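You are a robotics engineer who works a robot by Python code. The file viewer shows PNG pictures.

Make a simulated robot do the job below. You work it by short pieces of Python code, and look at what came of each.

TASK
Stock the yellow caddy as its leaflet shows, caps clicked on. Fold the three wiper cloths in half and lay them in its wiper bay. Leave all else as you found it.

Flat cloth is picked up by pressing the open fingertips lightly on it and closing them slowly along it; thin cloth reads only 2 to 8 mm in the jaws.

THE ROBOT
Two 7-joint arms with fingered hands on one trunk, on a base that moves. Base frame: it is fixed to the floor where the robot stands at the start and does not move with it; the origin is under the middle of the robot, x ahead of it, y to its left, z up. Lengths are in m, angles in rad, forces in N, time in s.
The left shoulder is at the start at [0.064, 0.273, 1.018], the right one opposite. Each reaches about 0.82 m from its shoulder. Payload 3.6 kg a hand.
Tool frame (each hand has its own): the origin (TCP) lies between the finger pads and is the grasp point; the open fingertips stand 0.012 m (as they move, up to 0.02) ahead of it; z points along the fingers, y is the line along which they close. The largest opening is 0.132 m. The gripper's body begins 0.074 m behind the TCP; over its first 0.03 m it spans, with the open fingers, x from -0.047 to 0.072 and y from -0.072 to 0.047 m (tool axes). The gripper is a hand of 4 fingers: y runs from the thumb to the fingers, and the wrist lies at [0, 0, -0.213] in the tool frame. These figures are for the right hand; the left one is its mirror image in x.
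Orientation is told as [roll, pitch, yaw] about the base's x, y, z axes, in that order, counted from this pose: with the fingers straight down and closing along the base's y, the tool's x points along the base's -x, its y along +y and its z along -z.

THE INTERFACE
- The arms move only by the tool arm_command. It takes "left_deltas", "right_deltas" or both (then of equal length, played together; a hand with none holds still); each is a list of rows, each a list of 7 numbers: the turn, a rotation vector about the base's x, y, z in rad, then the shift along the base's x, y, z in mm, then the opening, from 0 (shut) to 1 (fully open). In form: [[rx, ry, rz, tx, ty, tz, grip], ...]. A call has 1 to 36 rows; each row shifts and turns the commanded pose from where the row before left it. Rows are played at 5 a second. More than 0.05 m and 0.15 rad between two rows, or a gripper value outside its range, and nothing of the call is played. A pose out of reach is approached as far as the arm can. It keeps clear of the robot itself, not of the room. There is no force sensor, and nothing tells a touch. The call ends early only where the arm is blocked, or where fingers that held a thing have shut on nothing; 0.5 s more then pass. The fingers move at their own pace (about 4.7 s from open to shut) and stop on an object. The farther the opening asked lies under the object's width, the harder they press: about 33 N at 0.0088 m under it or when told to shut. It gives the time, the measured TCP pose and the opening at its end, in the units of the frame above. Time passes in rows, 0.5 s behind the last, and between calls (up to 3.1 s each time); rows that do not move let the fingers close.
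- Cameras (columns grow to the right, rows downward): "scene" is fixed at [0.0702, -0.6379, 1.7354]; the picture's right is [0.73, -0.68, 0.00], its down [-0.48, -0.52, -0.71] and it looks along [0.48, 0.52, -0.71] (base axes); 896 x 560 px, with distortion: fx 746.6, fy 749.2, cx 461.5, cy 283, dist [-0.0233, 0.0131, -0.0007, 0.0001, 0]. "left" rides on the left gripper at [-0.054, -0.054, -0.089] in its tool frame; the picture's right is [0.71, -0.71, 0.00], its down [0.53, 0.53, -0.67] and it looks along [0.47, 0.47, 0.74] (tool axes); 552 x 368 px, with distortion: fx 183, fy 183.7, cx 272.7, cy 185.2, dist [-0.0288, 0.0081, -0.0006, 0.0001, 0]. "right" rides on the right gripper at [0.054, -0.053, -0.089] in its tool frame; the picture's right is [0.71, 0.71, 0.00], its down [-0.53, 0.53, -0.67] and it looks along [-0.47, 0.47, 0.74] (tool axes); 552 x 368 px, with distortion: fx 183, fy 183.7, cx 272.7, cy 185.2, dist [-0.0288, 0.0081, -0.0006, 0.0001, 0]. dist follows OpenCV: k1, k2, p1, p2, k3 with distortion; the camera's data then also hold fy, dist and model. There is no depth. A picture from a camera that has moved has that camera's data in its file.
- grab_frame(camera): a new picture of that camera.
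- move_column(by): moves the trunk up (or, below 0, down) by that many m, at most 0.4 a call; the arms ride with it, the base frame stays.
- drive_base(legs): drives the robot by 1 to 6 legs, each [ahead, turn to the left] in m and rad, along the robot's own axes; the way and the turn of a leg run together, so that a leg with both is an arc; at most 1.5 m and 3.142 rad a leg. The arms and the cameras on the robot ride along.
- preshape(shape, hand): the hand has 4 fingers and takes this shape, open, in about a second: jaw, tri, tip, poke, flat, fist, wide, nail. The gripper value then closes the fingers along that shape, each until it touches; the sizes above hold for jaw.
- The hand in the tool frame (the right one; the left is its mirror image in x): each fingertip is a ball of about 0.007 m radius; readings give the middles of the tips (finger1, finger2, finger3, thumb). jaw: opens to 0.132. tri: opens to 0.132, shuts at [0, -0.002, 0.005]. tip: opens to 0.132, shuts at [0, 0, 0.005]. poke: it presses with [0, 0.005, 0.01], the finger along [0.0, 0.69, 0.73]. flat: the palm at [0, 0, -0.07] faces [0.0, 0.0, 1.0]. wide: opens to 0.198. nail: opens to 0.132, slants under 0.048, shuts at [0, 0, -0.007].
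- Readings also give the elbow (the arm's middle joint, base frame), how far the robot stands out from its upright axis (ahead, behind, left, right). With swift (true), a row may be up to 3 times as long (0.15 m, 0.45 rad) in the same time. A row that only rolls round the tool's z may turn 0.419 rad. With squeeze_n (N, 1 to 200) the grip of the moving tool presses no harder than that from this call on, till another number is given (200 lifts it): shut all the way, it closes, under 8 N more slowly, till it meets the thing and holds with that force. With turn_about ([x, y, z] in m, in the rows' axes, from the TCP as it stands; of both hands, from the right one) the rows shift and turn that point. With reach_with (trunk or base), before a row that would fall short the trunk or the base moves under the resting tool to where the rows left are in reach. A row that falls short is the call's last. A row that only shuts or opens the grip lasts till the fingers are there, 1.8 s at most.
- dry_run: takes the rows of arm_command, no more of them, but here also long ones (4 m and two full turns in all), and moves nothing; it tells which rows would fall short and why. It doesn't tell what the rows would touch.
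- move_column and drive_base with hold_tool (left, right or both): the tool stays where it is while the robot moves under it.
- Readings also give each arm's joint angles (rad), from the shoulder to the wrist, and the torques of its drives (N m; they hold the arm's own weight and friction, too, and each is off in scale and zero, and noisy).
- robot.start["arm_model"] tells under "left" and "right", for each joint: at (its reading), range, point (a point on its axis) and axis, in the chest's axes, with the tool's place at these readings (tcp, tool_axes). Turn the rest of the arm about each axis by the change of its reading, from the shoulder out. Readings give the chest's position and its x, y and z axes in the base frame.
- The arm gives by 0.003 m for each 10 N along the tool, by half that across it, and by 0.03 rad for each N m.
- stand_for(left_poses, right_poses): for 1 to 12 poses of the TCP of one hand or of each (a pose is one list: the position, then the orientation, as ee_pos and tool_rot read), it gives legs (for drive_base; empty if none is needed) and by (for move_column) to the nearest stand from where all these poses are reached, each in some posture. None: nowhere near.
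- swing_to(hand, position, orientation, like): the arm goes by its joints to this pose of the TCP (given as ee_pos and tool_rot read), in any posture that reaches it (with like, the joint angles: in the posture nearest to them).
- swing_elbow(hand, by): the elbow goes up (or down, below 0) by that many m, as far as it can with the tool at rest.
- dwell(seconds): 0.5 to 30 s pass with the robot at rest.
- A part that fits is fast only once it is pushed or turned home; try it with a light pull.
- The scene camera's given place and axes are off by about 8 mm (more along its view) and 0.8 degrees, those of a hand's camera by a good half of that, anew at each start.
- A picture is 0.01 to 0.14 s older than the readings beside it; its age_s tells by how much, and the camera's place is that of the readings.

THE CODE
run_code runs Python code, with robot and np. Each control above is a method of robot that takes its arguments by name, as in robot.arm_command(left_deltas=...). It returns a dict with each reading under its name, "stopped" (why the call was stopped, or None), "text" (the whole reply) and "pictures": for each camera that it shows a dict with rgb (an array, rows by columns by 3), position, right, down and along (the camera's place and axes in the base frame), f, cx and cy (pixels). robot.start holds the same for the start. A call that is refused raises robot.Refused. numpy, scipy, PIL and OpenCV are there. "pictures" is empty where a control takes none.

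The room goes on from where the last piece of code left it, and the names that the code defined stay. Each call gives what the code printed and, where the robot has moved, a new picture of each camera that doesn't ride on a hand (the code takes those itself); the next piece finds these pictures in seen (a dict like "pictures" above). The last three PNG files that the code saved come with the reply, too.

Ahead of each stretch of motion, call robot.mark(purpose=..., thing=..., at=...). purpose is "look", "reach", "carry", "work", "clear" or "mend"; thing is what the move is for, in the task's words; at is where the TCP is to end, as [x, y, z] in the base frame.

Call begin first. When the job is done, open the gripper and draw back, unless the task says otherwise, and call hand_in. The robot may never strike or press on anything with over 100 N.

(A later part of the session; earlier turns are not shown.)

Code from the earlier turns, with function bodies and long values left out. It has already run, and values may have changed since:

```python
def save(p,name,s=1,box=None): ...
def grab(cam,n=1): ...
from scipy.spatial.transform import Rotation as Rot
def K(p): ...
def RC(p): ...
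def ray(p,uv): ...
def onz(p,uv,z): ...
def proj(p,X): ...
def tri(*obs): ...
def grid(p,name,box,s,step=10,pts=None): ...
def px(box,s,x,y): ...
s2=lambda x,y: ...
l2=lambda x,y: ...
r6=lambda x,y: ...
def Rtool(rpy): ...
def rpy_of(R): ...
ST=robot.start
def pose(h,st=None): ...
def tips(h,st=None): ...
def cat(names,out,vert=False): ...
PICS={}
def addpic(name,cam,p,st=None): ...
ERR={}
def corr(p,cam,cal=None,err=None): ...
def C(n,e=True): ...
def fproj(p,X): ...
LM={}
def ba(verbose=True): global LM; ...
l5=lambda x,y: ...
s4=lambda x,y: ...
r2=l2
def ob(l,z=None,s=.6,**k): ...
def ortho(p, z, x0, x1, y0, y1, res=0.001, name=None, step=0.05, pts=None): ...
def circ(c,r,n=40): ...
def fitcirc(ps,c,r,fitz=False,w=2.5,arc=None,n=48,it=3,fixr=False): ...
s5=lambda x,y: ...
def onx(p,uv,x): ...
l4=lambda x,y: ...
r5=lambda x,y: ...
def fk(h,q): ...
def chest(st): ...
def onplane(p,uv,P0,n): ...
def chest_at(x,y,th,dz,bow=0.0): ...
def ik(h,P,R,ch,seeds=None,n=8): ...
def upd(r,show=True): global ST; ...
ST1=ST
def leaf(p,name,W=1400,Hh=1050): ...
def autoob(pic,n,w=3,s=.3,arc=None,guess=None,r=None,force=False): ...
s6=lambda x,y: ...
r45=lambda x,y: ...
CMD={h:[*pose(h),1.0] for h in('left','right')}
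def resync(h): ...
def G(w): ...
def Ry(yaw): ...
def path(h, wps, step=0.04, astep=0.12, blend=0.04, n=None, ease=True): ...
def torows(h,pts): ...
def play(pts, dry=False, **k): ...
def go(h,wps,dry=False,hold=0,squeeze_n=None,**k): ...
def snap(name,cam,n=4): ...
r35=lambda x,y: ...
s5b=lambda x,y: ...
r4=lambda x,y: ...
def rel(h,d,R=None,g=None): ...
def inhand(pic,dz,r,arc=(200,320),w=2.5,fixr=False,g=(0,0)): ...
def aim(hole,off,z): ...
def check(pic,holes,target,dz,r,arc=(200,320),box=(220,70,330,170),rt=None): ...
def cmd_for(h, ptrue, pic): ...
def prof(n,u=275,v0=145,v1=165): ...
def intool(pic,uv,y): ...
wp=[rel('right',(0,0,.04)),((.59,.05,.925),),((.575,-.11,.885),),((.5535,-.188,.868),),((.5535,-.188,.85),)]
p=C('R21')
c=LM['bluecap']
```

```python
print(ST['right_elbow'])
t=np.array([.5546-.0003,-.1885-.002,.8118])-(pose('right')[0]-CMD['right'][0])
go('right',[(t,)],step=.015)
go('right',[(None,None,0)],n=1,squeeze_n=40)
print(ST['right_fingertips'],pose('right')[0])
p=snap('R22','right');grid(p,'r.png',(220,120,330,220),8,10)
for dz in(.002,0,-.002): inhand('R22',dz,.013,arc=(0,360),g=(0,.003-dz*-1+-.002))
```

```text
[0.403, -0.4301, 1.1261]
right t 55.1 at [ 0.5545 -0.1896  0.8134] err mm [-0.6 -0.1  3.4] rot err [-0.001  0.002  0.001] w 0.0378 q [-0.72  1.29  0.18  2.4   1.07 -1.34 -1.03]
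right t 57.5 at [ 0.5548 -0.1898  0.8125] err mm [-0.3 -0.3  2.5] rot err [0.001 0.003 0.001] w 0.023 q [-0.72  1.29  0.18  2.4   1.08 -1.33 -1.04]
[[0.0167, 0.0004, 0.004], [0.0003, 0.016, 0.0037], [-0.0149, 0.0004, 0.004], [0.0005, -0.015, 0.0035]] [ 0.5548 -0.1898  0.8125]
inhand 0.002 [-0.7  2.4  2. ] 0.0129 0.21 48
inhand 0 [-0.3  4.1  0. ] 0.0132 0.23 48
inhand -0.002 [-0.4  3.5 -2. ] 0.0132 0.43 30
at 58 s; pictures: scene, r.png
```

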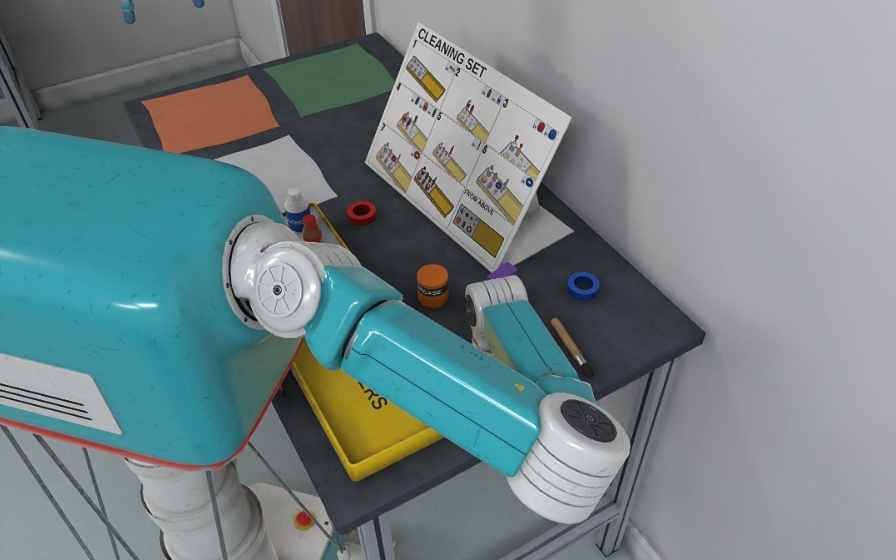

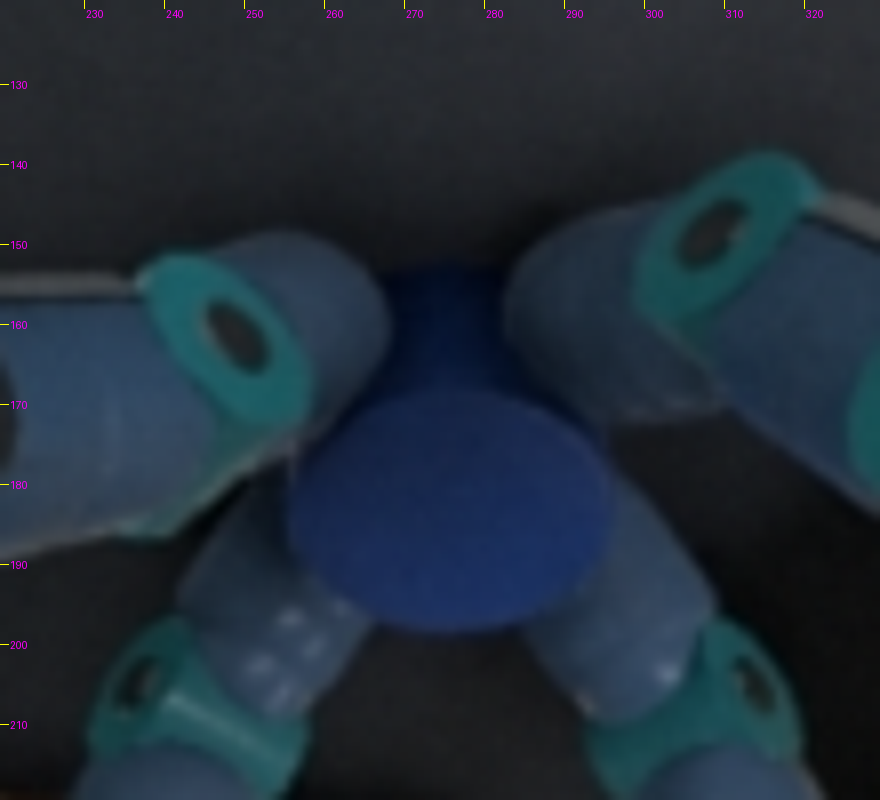

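```python
off=np.array([-.0006,.0028,.0015])
t=np.array([.5669-off[0]+.0001,.320-off[1]+.0009,.938])
wp=[rel('right',(0,0,.055)),((.585,-.10,.89),),((.59,.05,.93),),((t[0],t[1]-.02,.96),),(t,)]
go('right',wp,dry=True)
robot.mark(purpose='carry',thing='blue cap',at=[t[0],t[1],.915])
go('right',wp,blend=.035)
print(ST['right_fingertips'],ST['right_elbow'])
p=snap('R23','right');autoob('R23','h_grease',guess=LM['h_grease']);autoob('R23','redring');ba(False);p=C('R23');print(ERR['R23'])
off=inhand('R23',.0015,.013,arc=(0,360),g=(0,.003))
tt=pose('right')[0]+ERR['R23'][:3];print('cap',tt+off)
grid(p,'r.png',(220,100,330,220),9,10,np.r_[fproj(p,circ([.5669,.320,.913],.0106,24)),fproj(p,circ(tt+off-[0,0,.016],.013,50)),fproj(p,circ(LM['h_alc'],.0219,24))])
```

```text
16 every row is in reach
right fingertips at the last pose, as now bent (base frame): [[0.553, 0.309, 0.936], [0.559, 0.331, 0.936], [0.58, 0.326, 0.936], [0.576, 0.305, 0.936]]
right t 61.3 at [0.5678 0.3174 0.939 ] err mm [ 0.2 -0.7  1. ] rot err [0.    0.    0.001] w 0.023 q [ 1.36  0.4  -1.1   1.53  1.37 -1.7  -0.25]
[[0.0167, 0.0004, 0.004], [0.0003, 0.016, 0.0037], [-0.0149, 0.0004, 0.004], [-0.0004, -0.016, 0.0043]] [0.6301, 0.036, 1.1209]
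R23 h_grease [0.4837 0.3342 0.8337] 0.027 0.1 48 OK [-0.8159 -0.8018]
R23 redring [0.6877 0.298  0.814 ] 0.0272 0.1 48 OK [-0.8142 -1.4241]
[-0.0005  0.0008  0.0006  0.0009 -0.0005  0.0024]
inhand 0.0015 [-0.7  2.4  1.5] 0.0129 0.21 48
cap [0.5666 0.3206 0.9411]
at 61 s; pictures: scene, r.png
```

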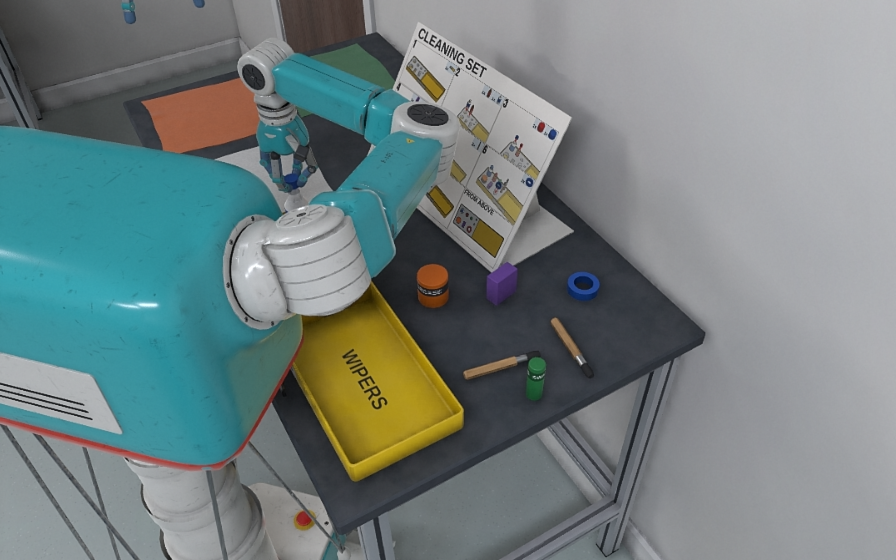

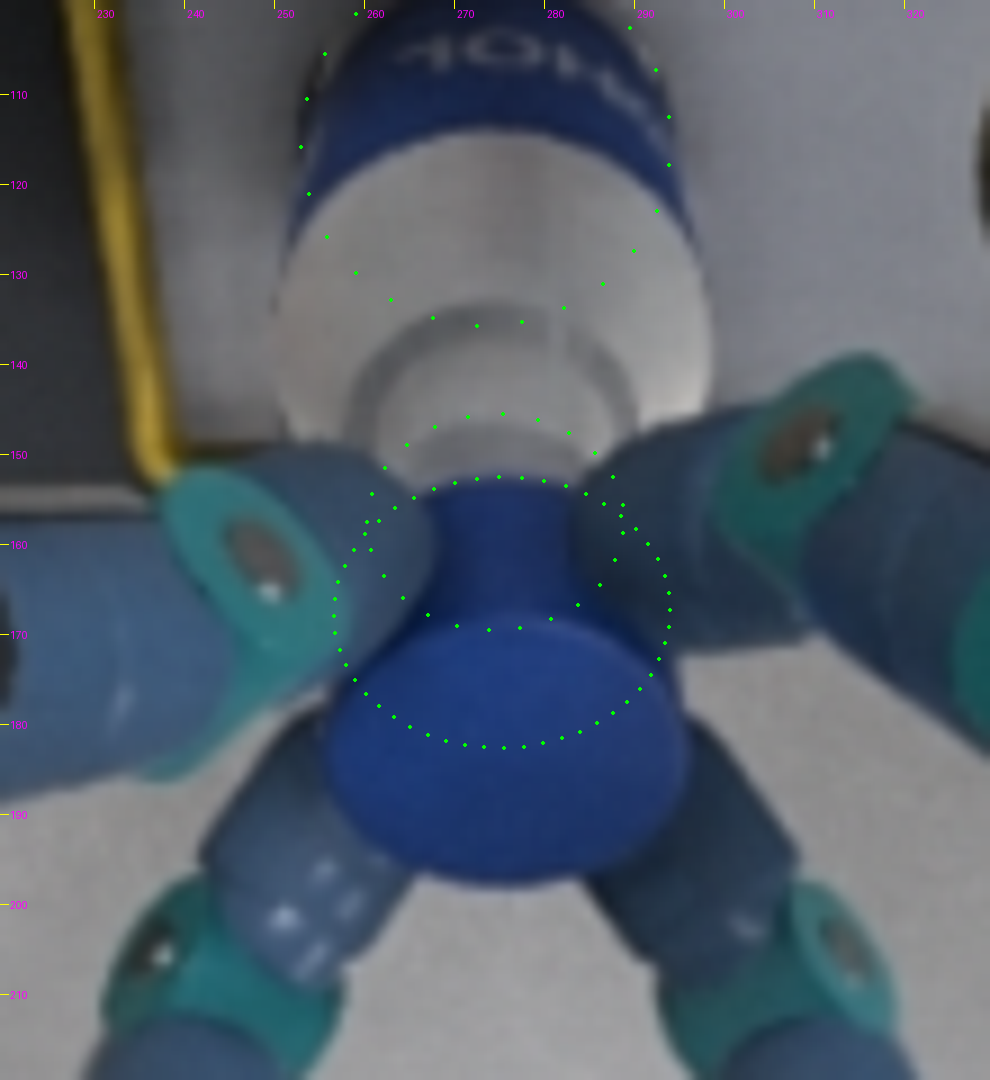

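```python
robot.mark(purpose='work',thing='blue cap',at=[t[0],t[1],.912])
go('right',[rel('right',(.0003,0,-.028))],step=.007)
p=snap('R24','right');grid(p,'a.png',(230,100,320,210),5,10)
if pose('right')[0][2]<.9175:
    go('right',[rel('right',(0,0,-.015))],step=.004,ease=False)
    print(ST['right_joint torques'],ST['right_fingertips'])
    p=snap('R25','right');grid(p,'b.png',(230,100,320,210),5,10)
    go('right',[rel('right',(0,0,.015+.008))],step=.008,ease=False)
    p=snap('R26','right');grid(p,'c.png',(230,100,320,210),5,10)
    cat(['a.png','b.png','c.png'],'r.png')
    for n in('R24','R25','R26'): prof(n,275,142,160)
```

```text
right t 63.0 at [0.5686 0.3177 0.9121] err mm [ 0.7 -0.4  2.1] rot err [ 0.003 -0.001  0.001] w 0.023 q [ 1.32  0.39 -1.13  1.52  1.33 -1.66 -0.26]
right t 64.0 at [0.5683 0.3184 0.9093] err mm [ 0.4  0.3 14.3] rot err [ 0.011 -0.004  0.002] w 0.0234 q [ 1.32  0.39 -1.13  1.51  1.32 -1.65 -0.27]
[3.0, 0.7, -1.84, -0.29, 0.2, 0.79, 0.07] [[0.0167, 0.0004, 0.004], [-0.0001, 0.015, 0.0045], [-0.0149, 0.0004, 0.004], [0.0001, -0.0166, 0.0026]]
right t 65.7 at [0.5683 0.3182 0.9203] err mm [0.4 0.1 2.3] rot err [0.001 0.001 0.002] w 0.0234 q [ 1.33  0.39 -1.12  1.52  1.34 -1.68 -0.26]
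R24 [[115 117 117 117 118 117 116 116 105  56  37  35  31  31  29  31  31  30]
 [116 117 117 118 119 117 116 117 107  59  42  44  44  44  44  45  46  45]]
R25 [[114 116 116 115 115 114 112 112 109 109  83  46  33  31  30  29  29  30]
 [113 115 116 115 114 113 112 112 110 110  85  51  42  43  44  43  44  45]]
R26 [[120 121 122 121 120 119 117 115 113  95  57  36  29  27  28  28  29  28]
 [121 122 122 122 121 119 117 115 114  98  62  47  43  44  44  44  45  45]]
at 66 s; pictures: scene, b.png, c.png, r.png
```

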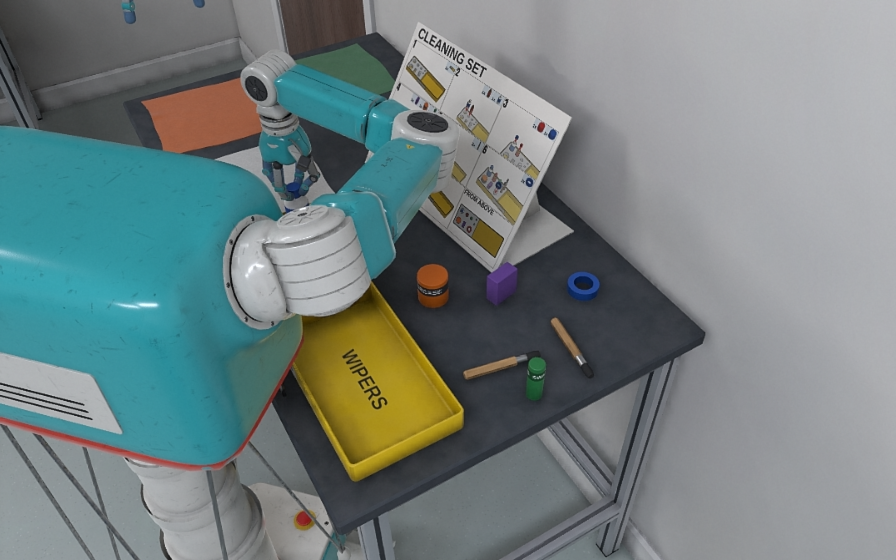

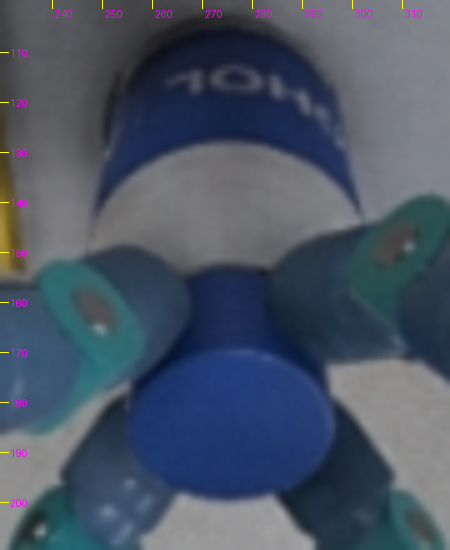

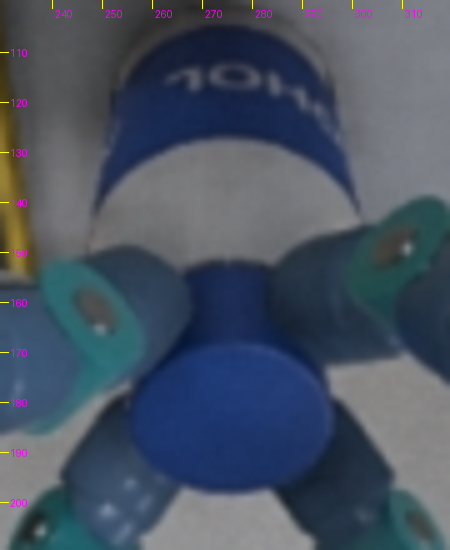

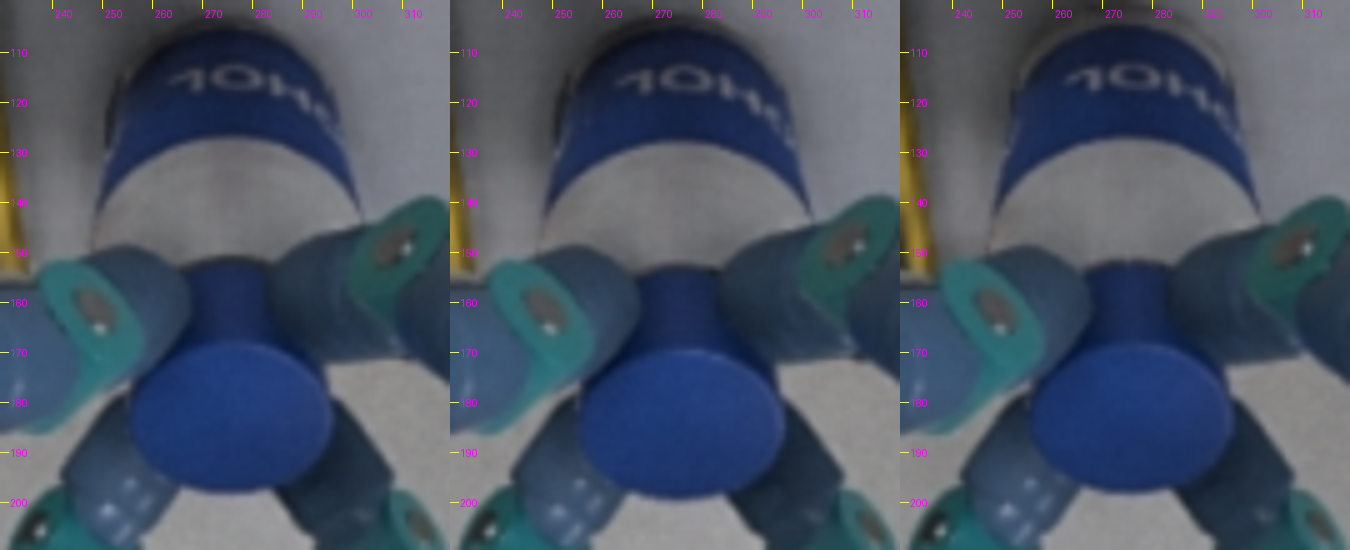

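```python
go('right',[rel('right',(0,0,-.009))],n=2)
robot.mark(purpose='clear',thing='blue cap',at=[.568,.318,.95])
go('right',[(None,None,G(.042))],n=1)
p=C('S1');b=onz(p,s6(279,333),.798);print(b)
o,d=ray(p,s6(287,198));tt=((b[:2]-o[:2])@d[:2])/(d[:2]@d[:2]);top=o+tt*d;print(top)
PU=np.array([onz(p,s6(*a),top[2]) for a in[(222,156),(345,70),(405,112),(287,198)]]);print(PU,PU.mean(0),np.linalg.norm(np.roll(PU,-1,0)-PU,axis=1))
e=PU[1]-PU[0]+PU[2]-PU[3];print(np.degrees(np.arctan2(e[1],e[0])))
SL=np.array([LM['slot%d'%i] for i in(1,2,3,4)]);print(SL,SL.mean(0),np.linalg.norm(np.roll(SL,-1,0)-SL,axis=1));e=SL[1]-SL[0]+SL[2]-SL[3];print(np.degrees(np.arctan2(e[1],e[0])))
```

```text
right t 66.6 at [0.5685 0.318  0.9113] err mm [ 0.6 -0.1  2.3] rot err [0.001 0.001 0.002] w 0.0234 q [ 1.32  0.39 -1.12  1.51  1.33 -1.66 -0.27]
right t 67.9 at [0.5686 0.3177 0.9113] err mm [ 0.7 -0.4  2.3] rot err [0.001 0.001 0.002] w 0.0435 q [ 1.32  0.39 -1.12  1.51  1.33 -1.66 -0.27]
[ 0.71   -0.0437  0.798 ]
[ 0.7104 -0.0441  0.8523]
[[ 0.7089 -0.0201  0.8523]
 [ 0.7586 -0.0195  0.8523]
 [ 0.7586 -0.043   0.8523]
 [ 0.7104 -0.0441  0.8523]] [ 0.7341 -0.0317  0.8523] [0.0496 0.0235 0.0482 0.0241]
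0.9983742390037004
[[0.4448 0.285  0.8336]
 [0.4964 0.2737 0.8337]
 [0.4905 0.2478 0.8337]
 [0.4394 0.2587 0.8337]] [0.4678 0.2663 0.8337] [0.0528 0.0266 0.0523 0.0269]
-12.212191592356245
at 68 s; pictures: scene
```

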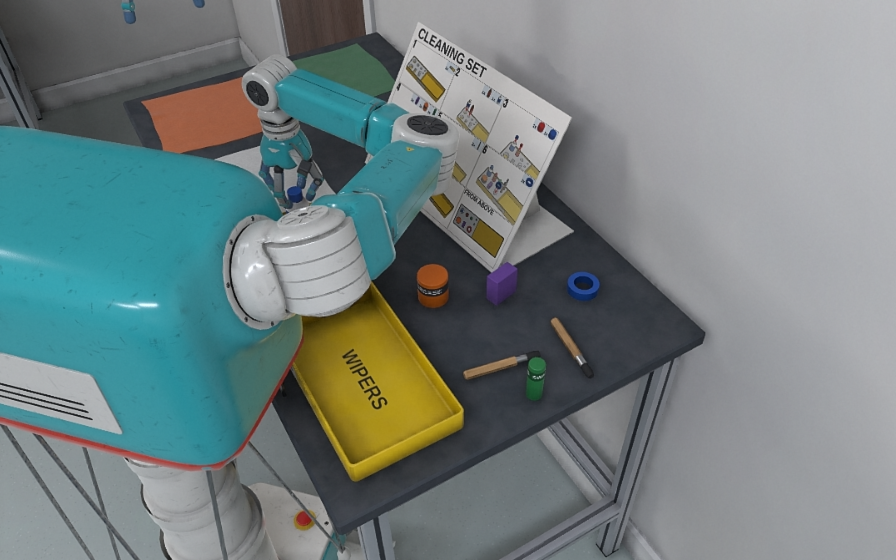

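```python
robot.mark(purpose='reach',thing='purple block',at=[.734,-.034,.843])
wp=[rel('right',(0,0,.045)),((.66,.10,.945),Ry(np.radians(42)),G(.056)),((.7345,-.033,.925),Ry(np.radians(46))),((.7345,-.033,.888),)]
go('right',wp,blend=.035)
p=snap('R27','right')
grid(p,'r.png',(200,90,350,220),8,10,fproj(p,np.r_[PU,PU*[1,1,0]+[0,0,.798]]))
save(p,'l.png',2)
```

```text
right t 70.9 at [ 0.7342 -0.0342  0.8899] err mm [-0.3 -1.2  1.9] rot err [-0.002  0.002 -0.004] w 0.057 q [ 0.79  1.42 -0.9   1.92  1.48 -1.42 -1.14]
at 71 s; pictures: scene, r.png, l.png
```

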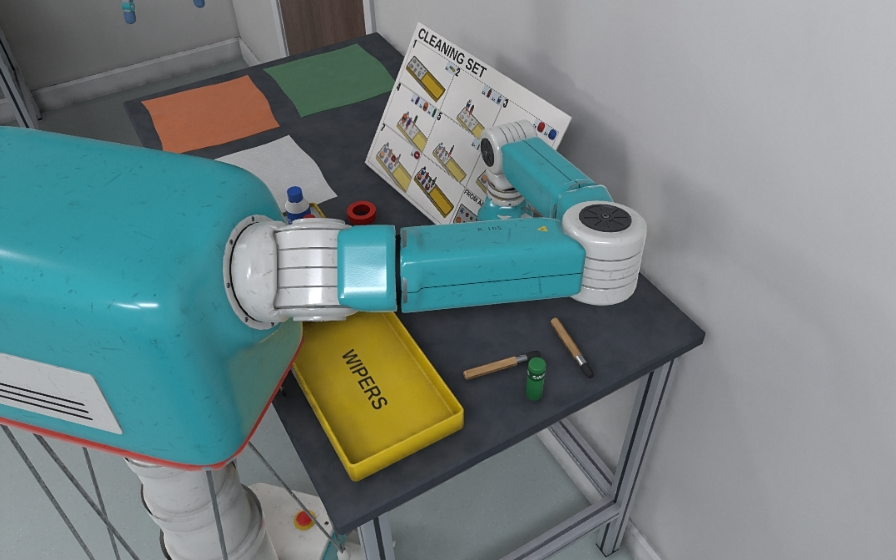

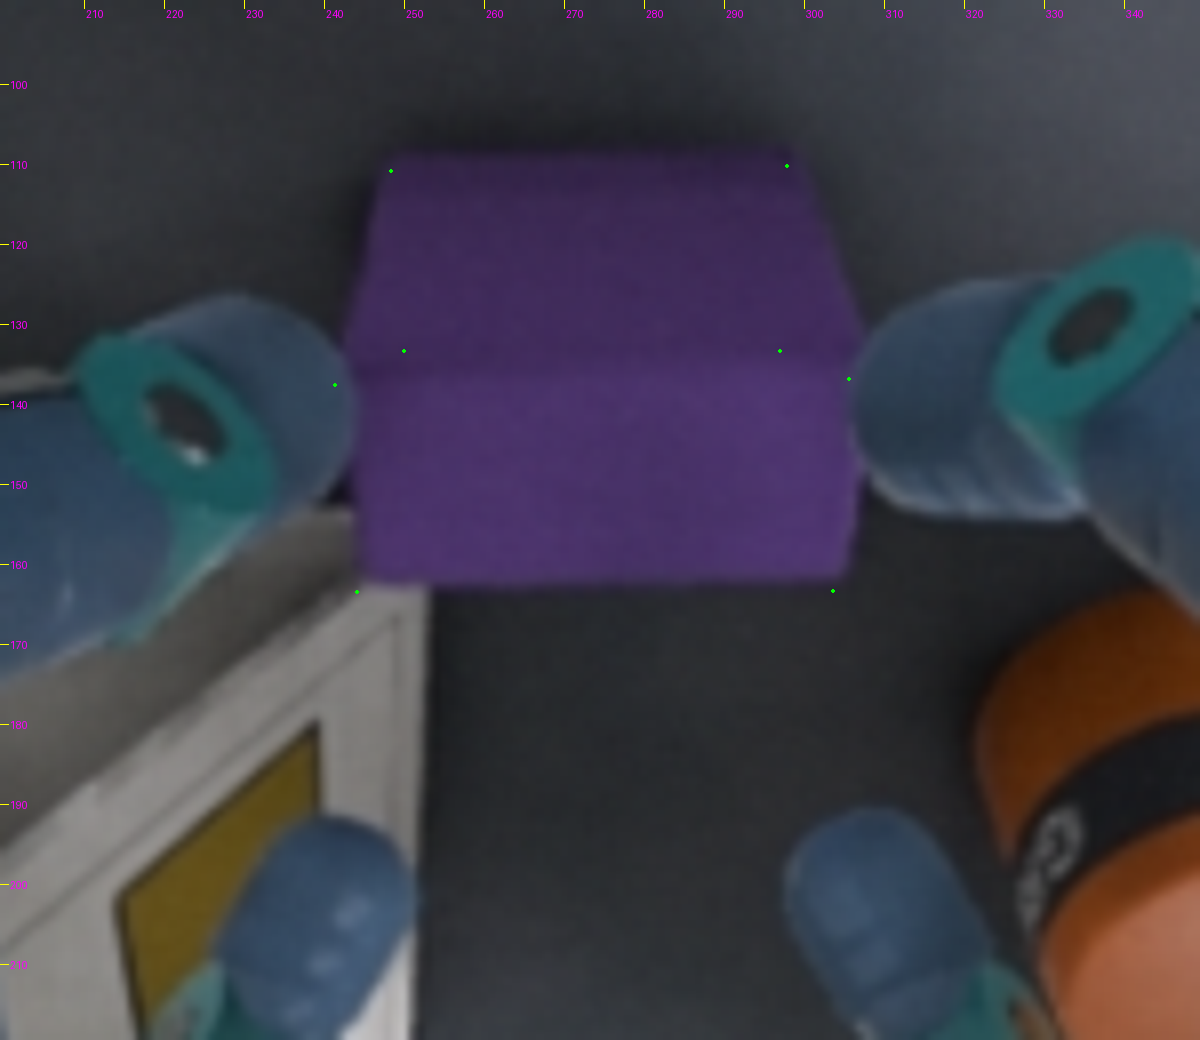

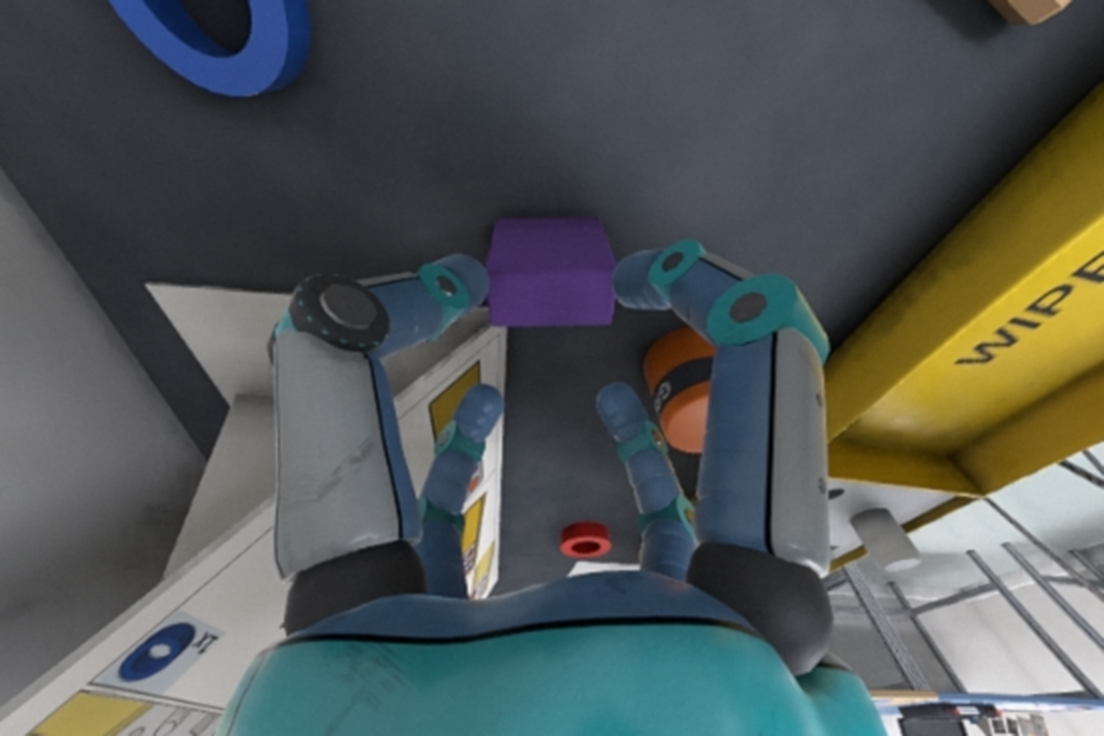

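```python
go('right',[rel('right',(-.001,-.0008,-.0475))],step=.02)
go('right',[(None,None,0)],n=1,squeeze_n=12)
print(ST['right_fingertips'],pose('right')[0])
p=snap('R28','right');grid(p,'r.png',(200,100,350,230),8,10)
```

```text
right t 72.0 at [ 0.734  -0.034   0.8431] err mm [ 0.5 -0.2  2.6] rot err [-0.002  0.002 -0.004] w 0.057 q [ 0.75  1.36 -0.96  1.87  1.4  -1.34 -1.15]
right t 73.6 at [ 0.7332 -0.0341  0.8424] err mm [-0.3 -0.3  1.9] rot err [-0.002  0.002 -0.004] w 0.0374 q [ 0.75  1.36 -0.97  1.87  1.4  -1.34 -1.14]
[[0.0242, -0.0008, 0.0055], [-0.0004, 0.0227, 0.0056], [-0.023, 0.0001, 0.0048], [0.0005, -0.024, 0.0051]] [ 0.7332 -0.0341  0.8424]
at 74 s; pictures: scene, r.png
```

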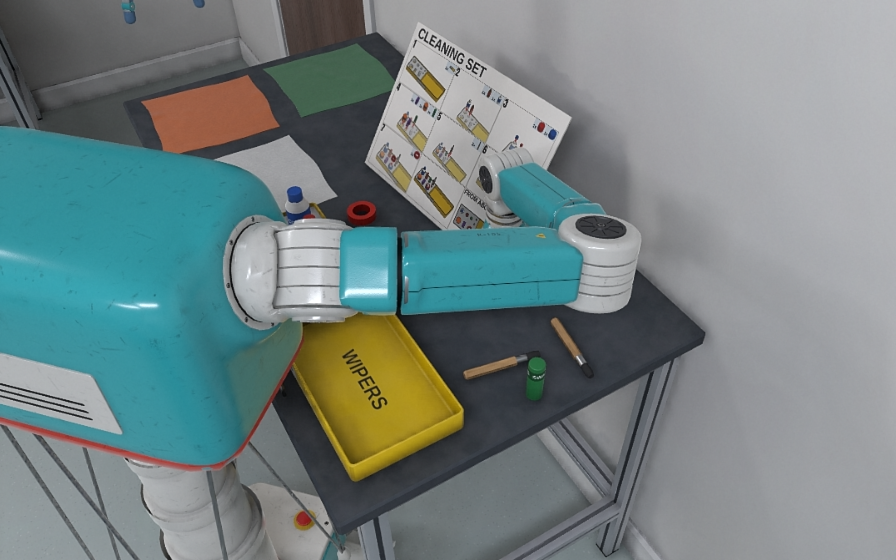

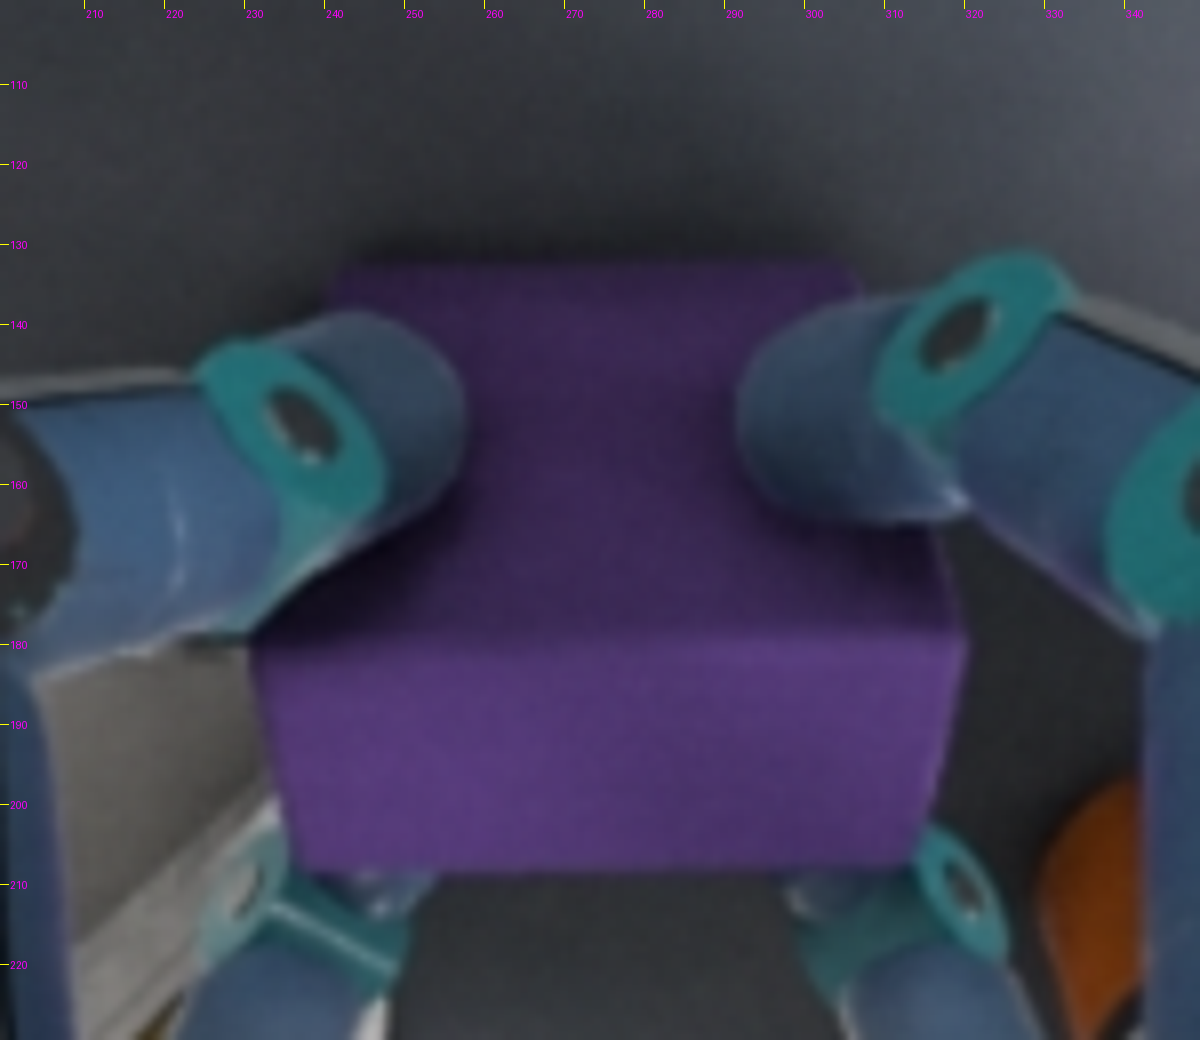

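```python
r8=lambda x,y:px((200,100),8,x,y)
p=C('R28',False);tt=pose('right')[0]
T=np.array([onz(p,r8(*a),tt[2]+.010) for a in[(246,643),(969,632),(913,869),(298,873)]])-tt;print(T,T.mean(0))
B=np.array([onz(p,r8(*a),tt[2]-.0444) for a in[(345,266),(845,264)]])-tt;print(B,B.mean(0))
e=T[0]-T[1]+T[3]-T[2];ang=np.arctan2(e[1],e[0]);print(np.degrees(ang),np.degrees(np.arctan2(*(B[0]-B[1])[[1,0]])))
dy=np.radians(-12.25)-ang
off=Rot.from_euler('z',dy).apply(T.mean(0));Rt=Rot.from_euler('z',dy).as_matrix()@CMD['right'][1]
t=np.array([.4678-off[0]+.0002,.2663-off[1]+.0005,.888])
wp=[rel('right',(-.005,-.005,.10)),((.56,.10,.95),Rt),((t[0],t[1],.945),),(t,)]
go('right',wp,dry=True)
robot.mark(purpose='carry',thing='purple block',at=[t[0],t[1],.85])
go('right',wp,blend=.03)
p=snap('R29','right')
grid(p,'r.png',(200,100,350,230),8,10,fproj(p,SL));save(p,'l.png',2)
```

```text
[[ 0.0245 -0.008   0.01  ]
 [-0.0258 -0.0095  0.01  ]
 [-0.026   0.0154  0.01  ]
 [ 0.0238  0.0164  0.01  ]] [-0.0009  0.0036  0.01  ]
[[ 0.024  -0.0095 -0.0444]
 [-0.0245 -0.0102 -0.0444]] [-0.0002 -0.0098 -0.0444]
1.398980238084516 0.8747975561910125
15 every row is in reach
right fingertips at the last pose, as now bent (base frame): [[0.448, 0.25, 0.885], [0.456, 0.282, 0.885], [0.488, 0.275, 0.885], [0.481, 0.242, 0.885]]
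right t 77.2 at [0.4686 0.263  0.8902] err mm [ 0.6 -0.1  2.2] rot err [0.003 0.002 0.   ] w 0.0371 q [ 1.29  0.42 -1.26  1.92  1.32 -1.62  0.13]
at 77 s; pictures: scene, r.png, l.png
```

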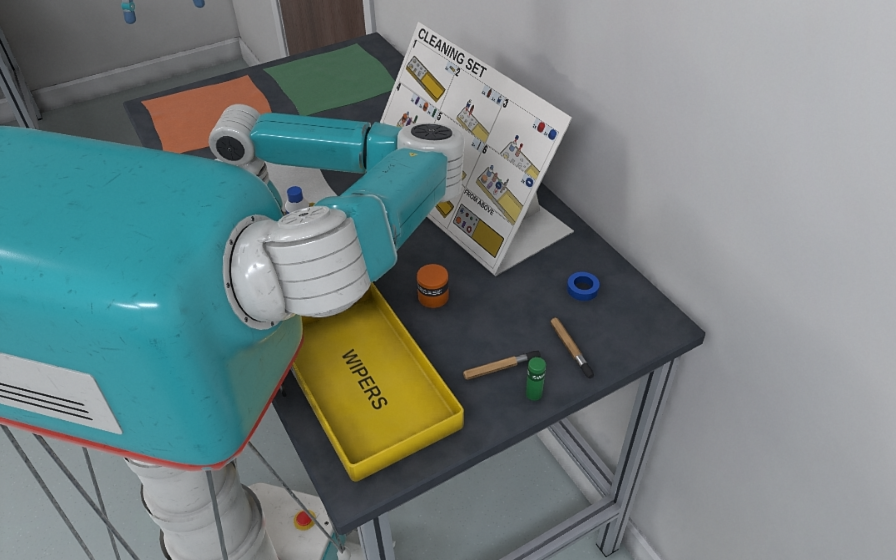

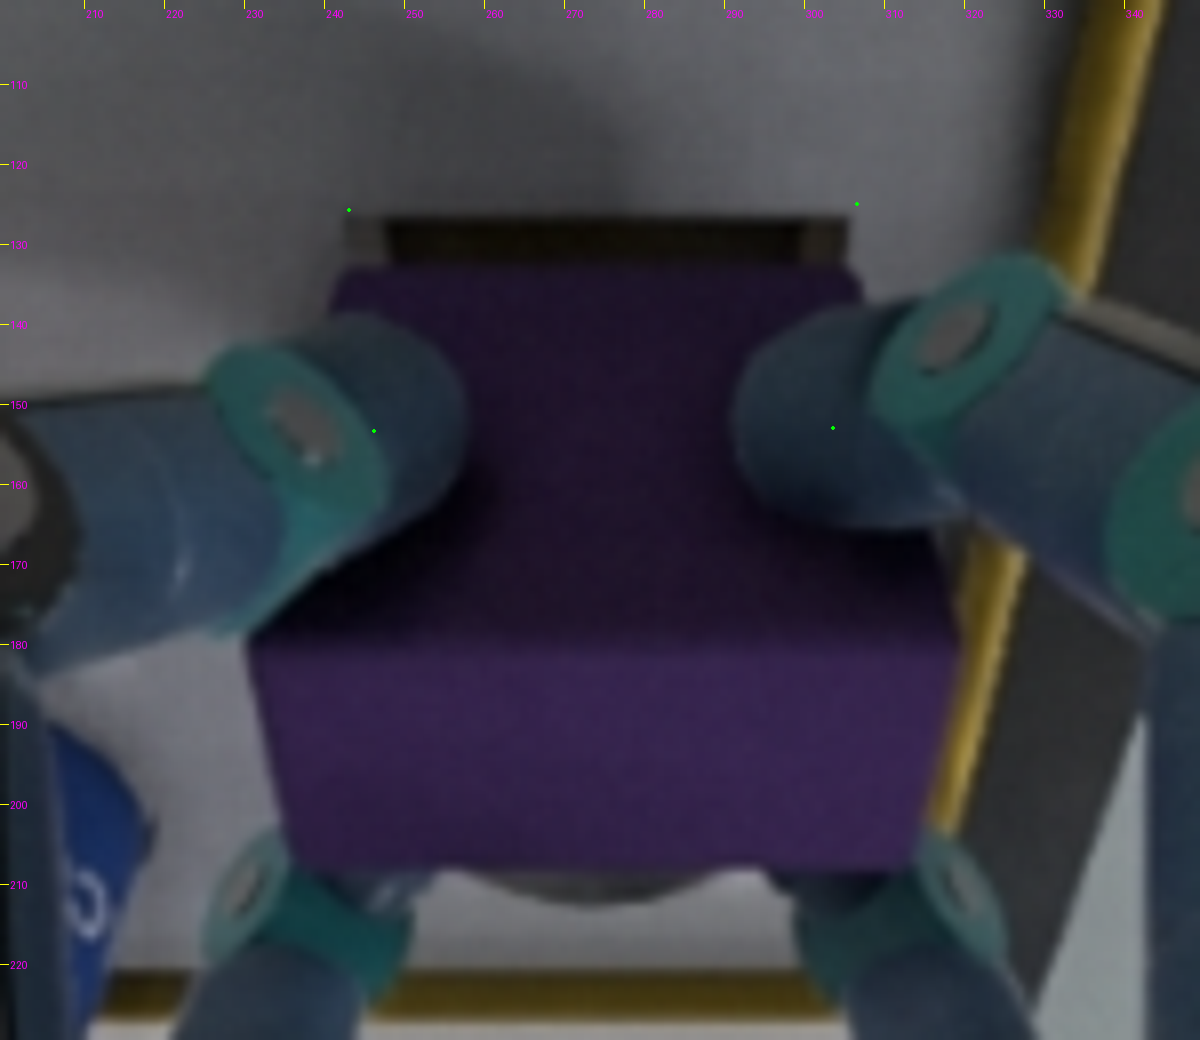

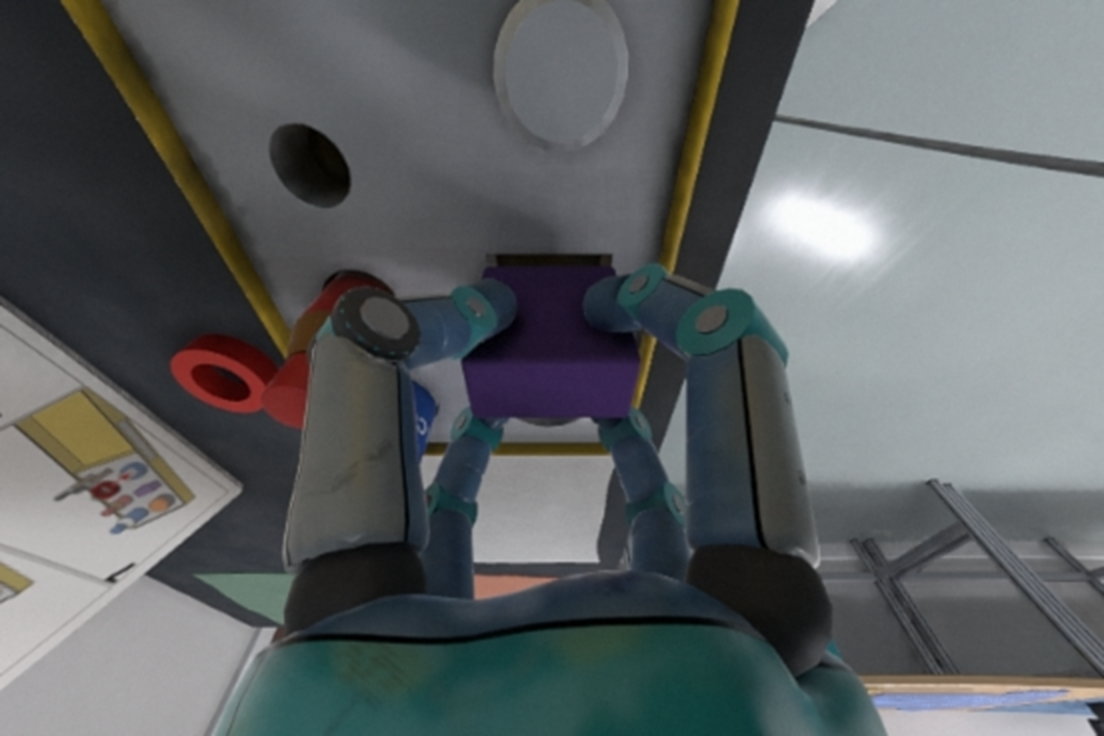

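```python
U=np.array([np.cos(np.radians(-12.25)),np.sin(np.radians(-12.25)),0]);V=np.array([-U[1],U[0],0]);Z=np.array([0,0,1.])
p=C('R29',False);tt=pose('right')[0]
A=np.array([onz(p,r8(*a),.8337) for a in[(345,217),(850,216)]]);B=np.array([onz(p,r8(*a),tt[2]-.0444) for a in[(342,267),(847,265)]])
print(A@U,A@V,B@U,B@V)
du=(A@U).mean()-(B@U).mean();dv=(A@V).mean()+.0012-(B@V).mean();print(du,dv)
dd=du*U+dv*V
go('right',[rel('right',dd+[0,0,-.008]),rel('right',dd+[0,0,-.0385])],step=.008,blend=.002)
print(ST['right_joint torques'],ST['right_fingertips'])
p=snap('R30','right');save(p,'r.png',4,(130,40,420,280))
```

```text
[0.4273 0.3751] [0.3469 0.3472] [0.4261 0.3771] [0.3465 0.3467]
-0.0004055915602561022 0.0017098672894502731
right t 78.8 at [0.4691 0.2692 0.8686] err mm [ 1.1  4.3 19.1] rot err [ 0.006 -0.001  0.006] w 0.0394 q [ 1.26  0.4  -1.29  1.87  1.27 -1.59  0.1 ]
[0.54, 1.1, -5.66, -0.12, 1.27, -0.2, 0.09] [[0.0233, 0.0003, 0.0042], [0.0003, 0.025, 0.0054], [-0.0252, 0.0003, 0.0045], [0.0003, -0.0225, 0.0031]]
at 79 s; pictures: scene, r.png
```

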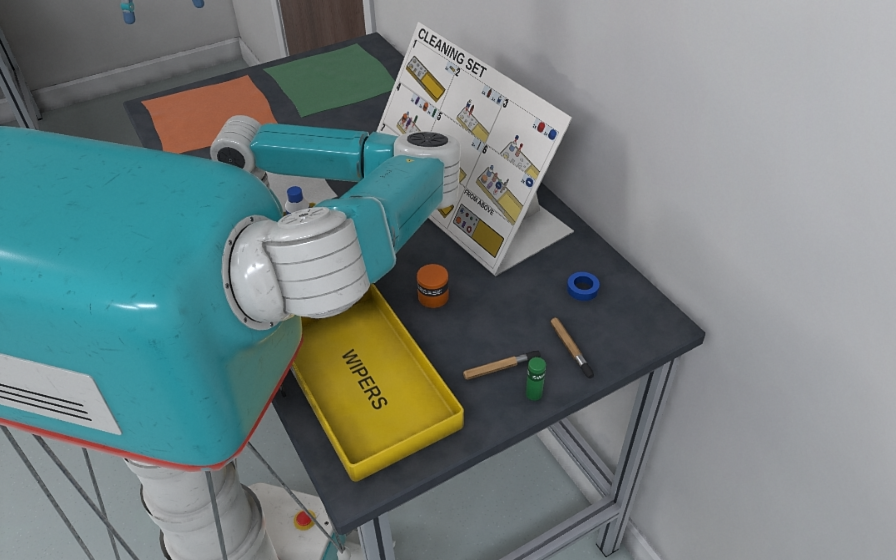

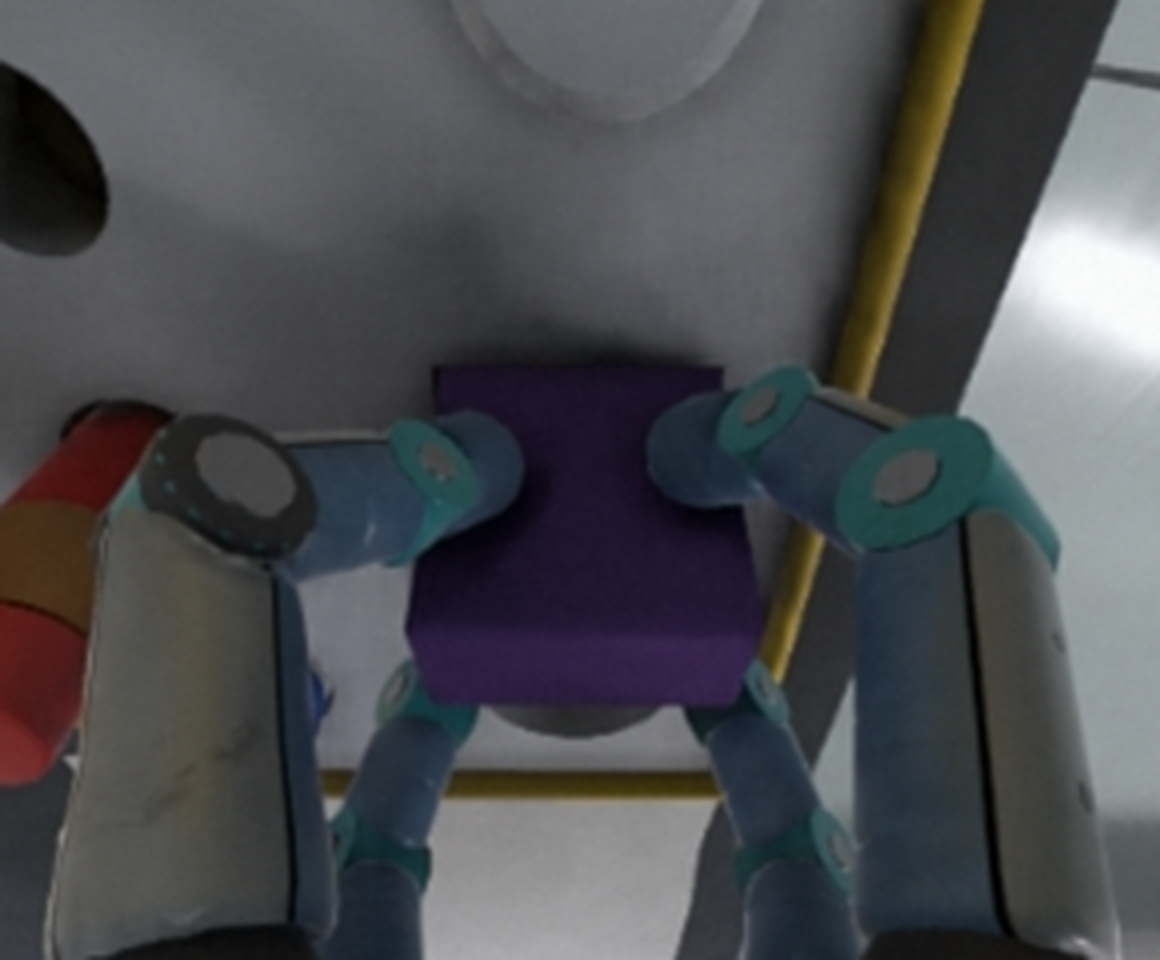

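```python
robot.mark(purpose='mend',thing='purple block',at=[.468,.265,.872])
go('right',[rel('right',(0,0,.018))],step=.009,ease=False)
print(ST['right_joint torques'],ST['right_fingertips'])
p=snap('R31','right',8)
def bright(p,g=.6):
    q=dict(p);q['rgb']=(255*(p['rgb']/255.)**g).astype(np.uint8);return q
grid(bright(p),'r.png',(200,100,350,230),8,10);grid(bright(C('R30')),'r2.png',(200,100,350,230),8,10)
l=snap('L31','left');save(l,'l.png',8,(330,0,450,90))
```

```text
right t 79.7 at [0.4682 0.2658 0.8718] err mm [0.2 0.9 4.3] rot err [ 0.004 -0.     0.004] w 0.0378 q [ 1.26  0.41 -1.28  1.9   1.28 -1.6   0.11]
[10.92, 2.58, 4.55, 0.81, 0.51, -0.22, -0.01] [[0.0236, -0.0001, 0.0051], [-0.0001, 0.0237, 0.0037], [-0.0241, 0.0006, 0.0041], [-0.0002, -0.0232, 0.0038]]
at 80 s; pictures: scene, r.png, r2.png, l.png
```

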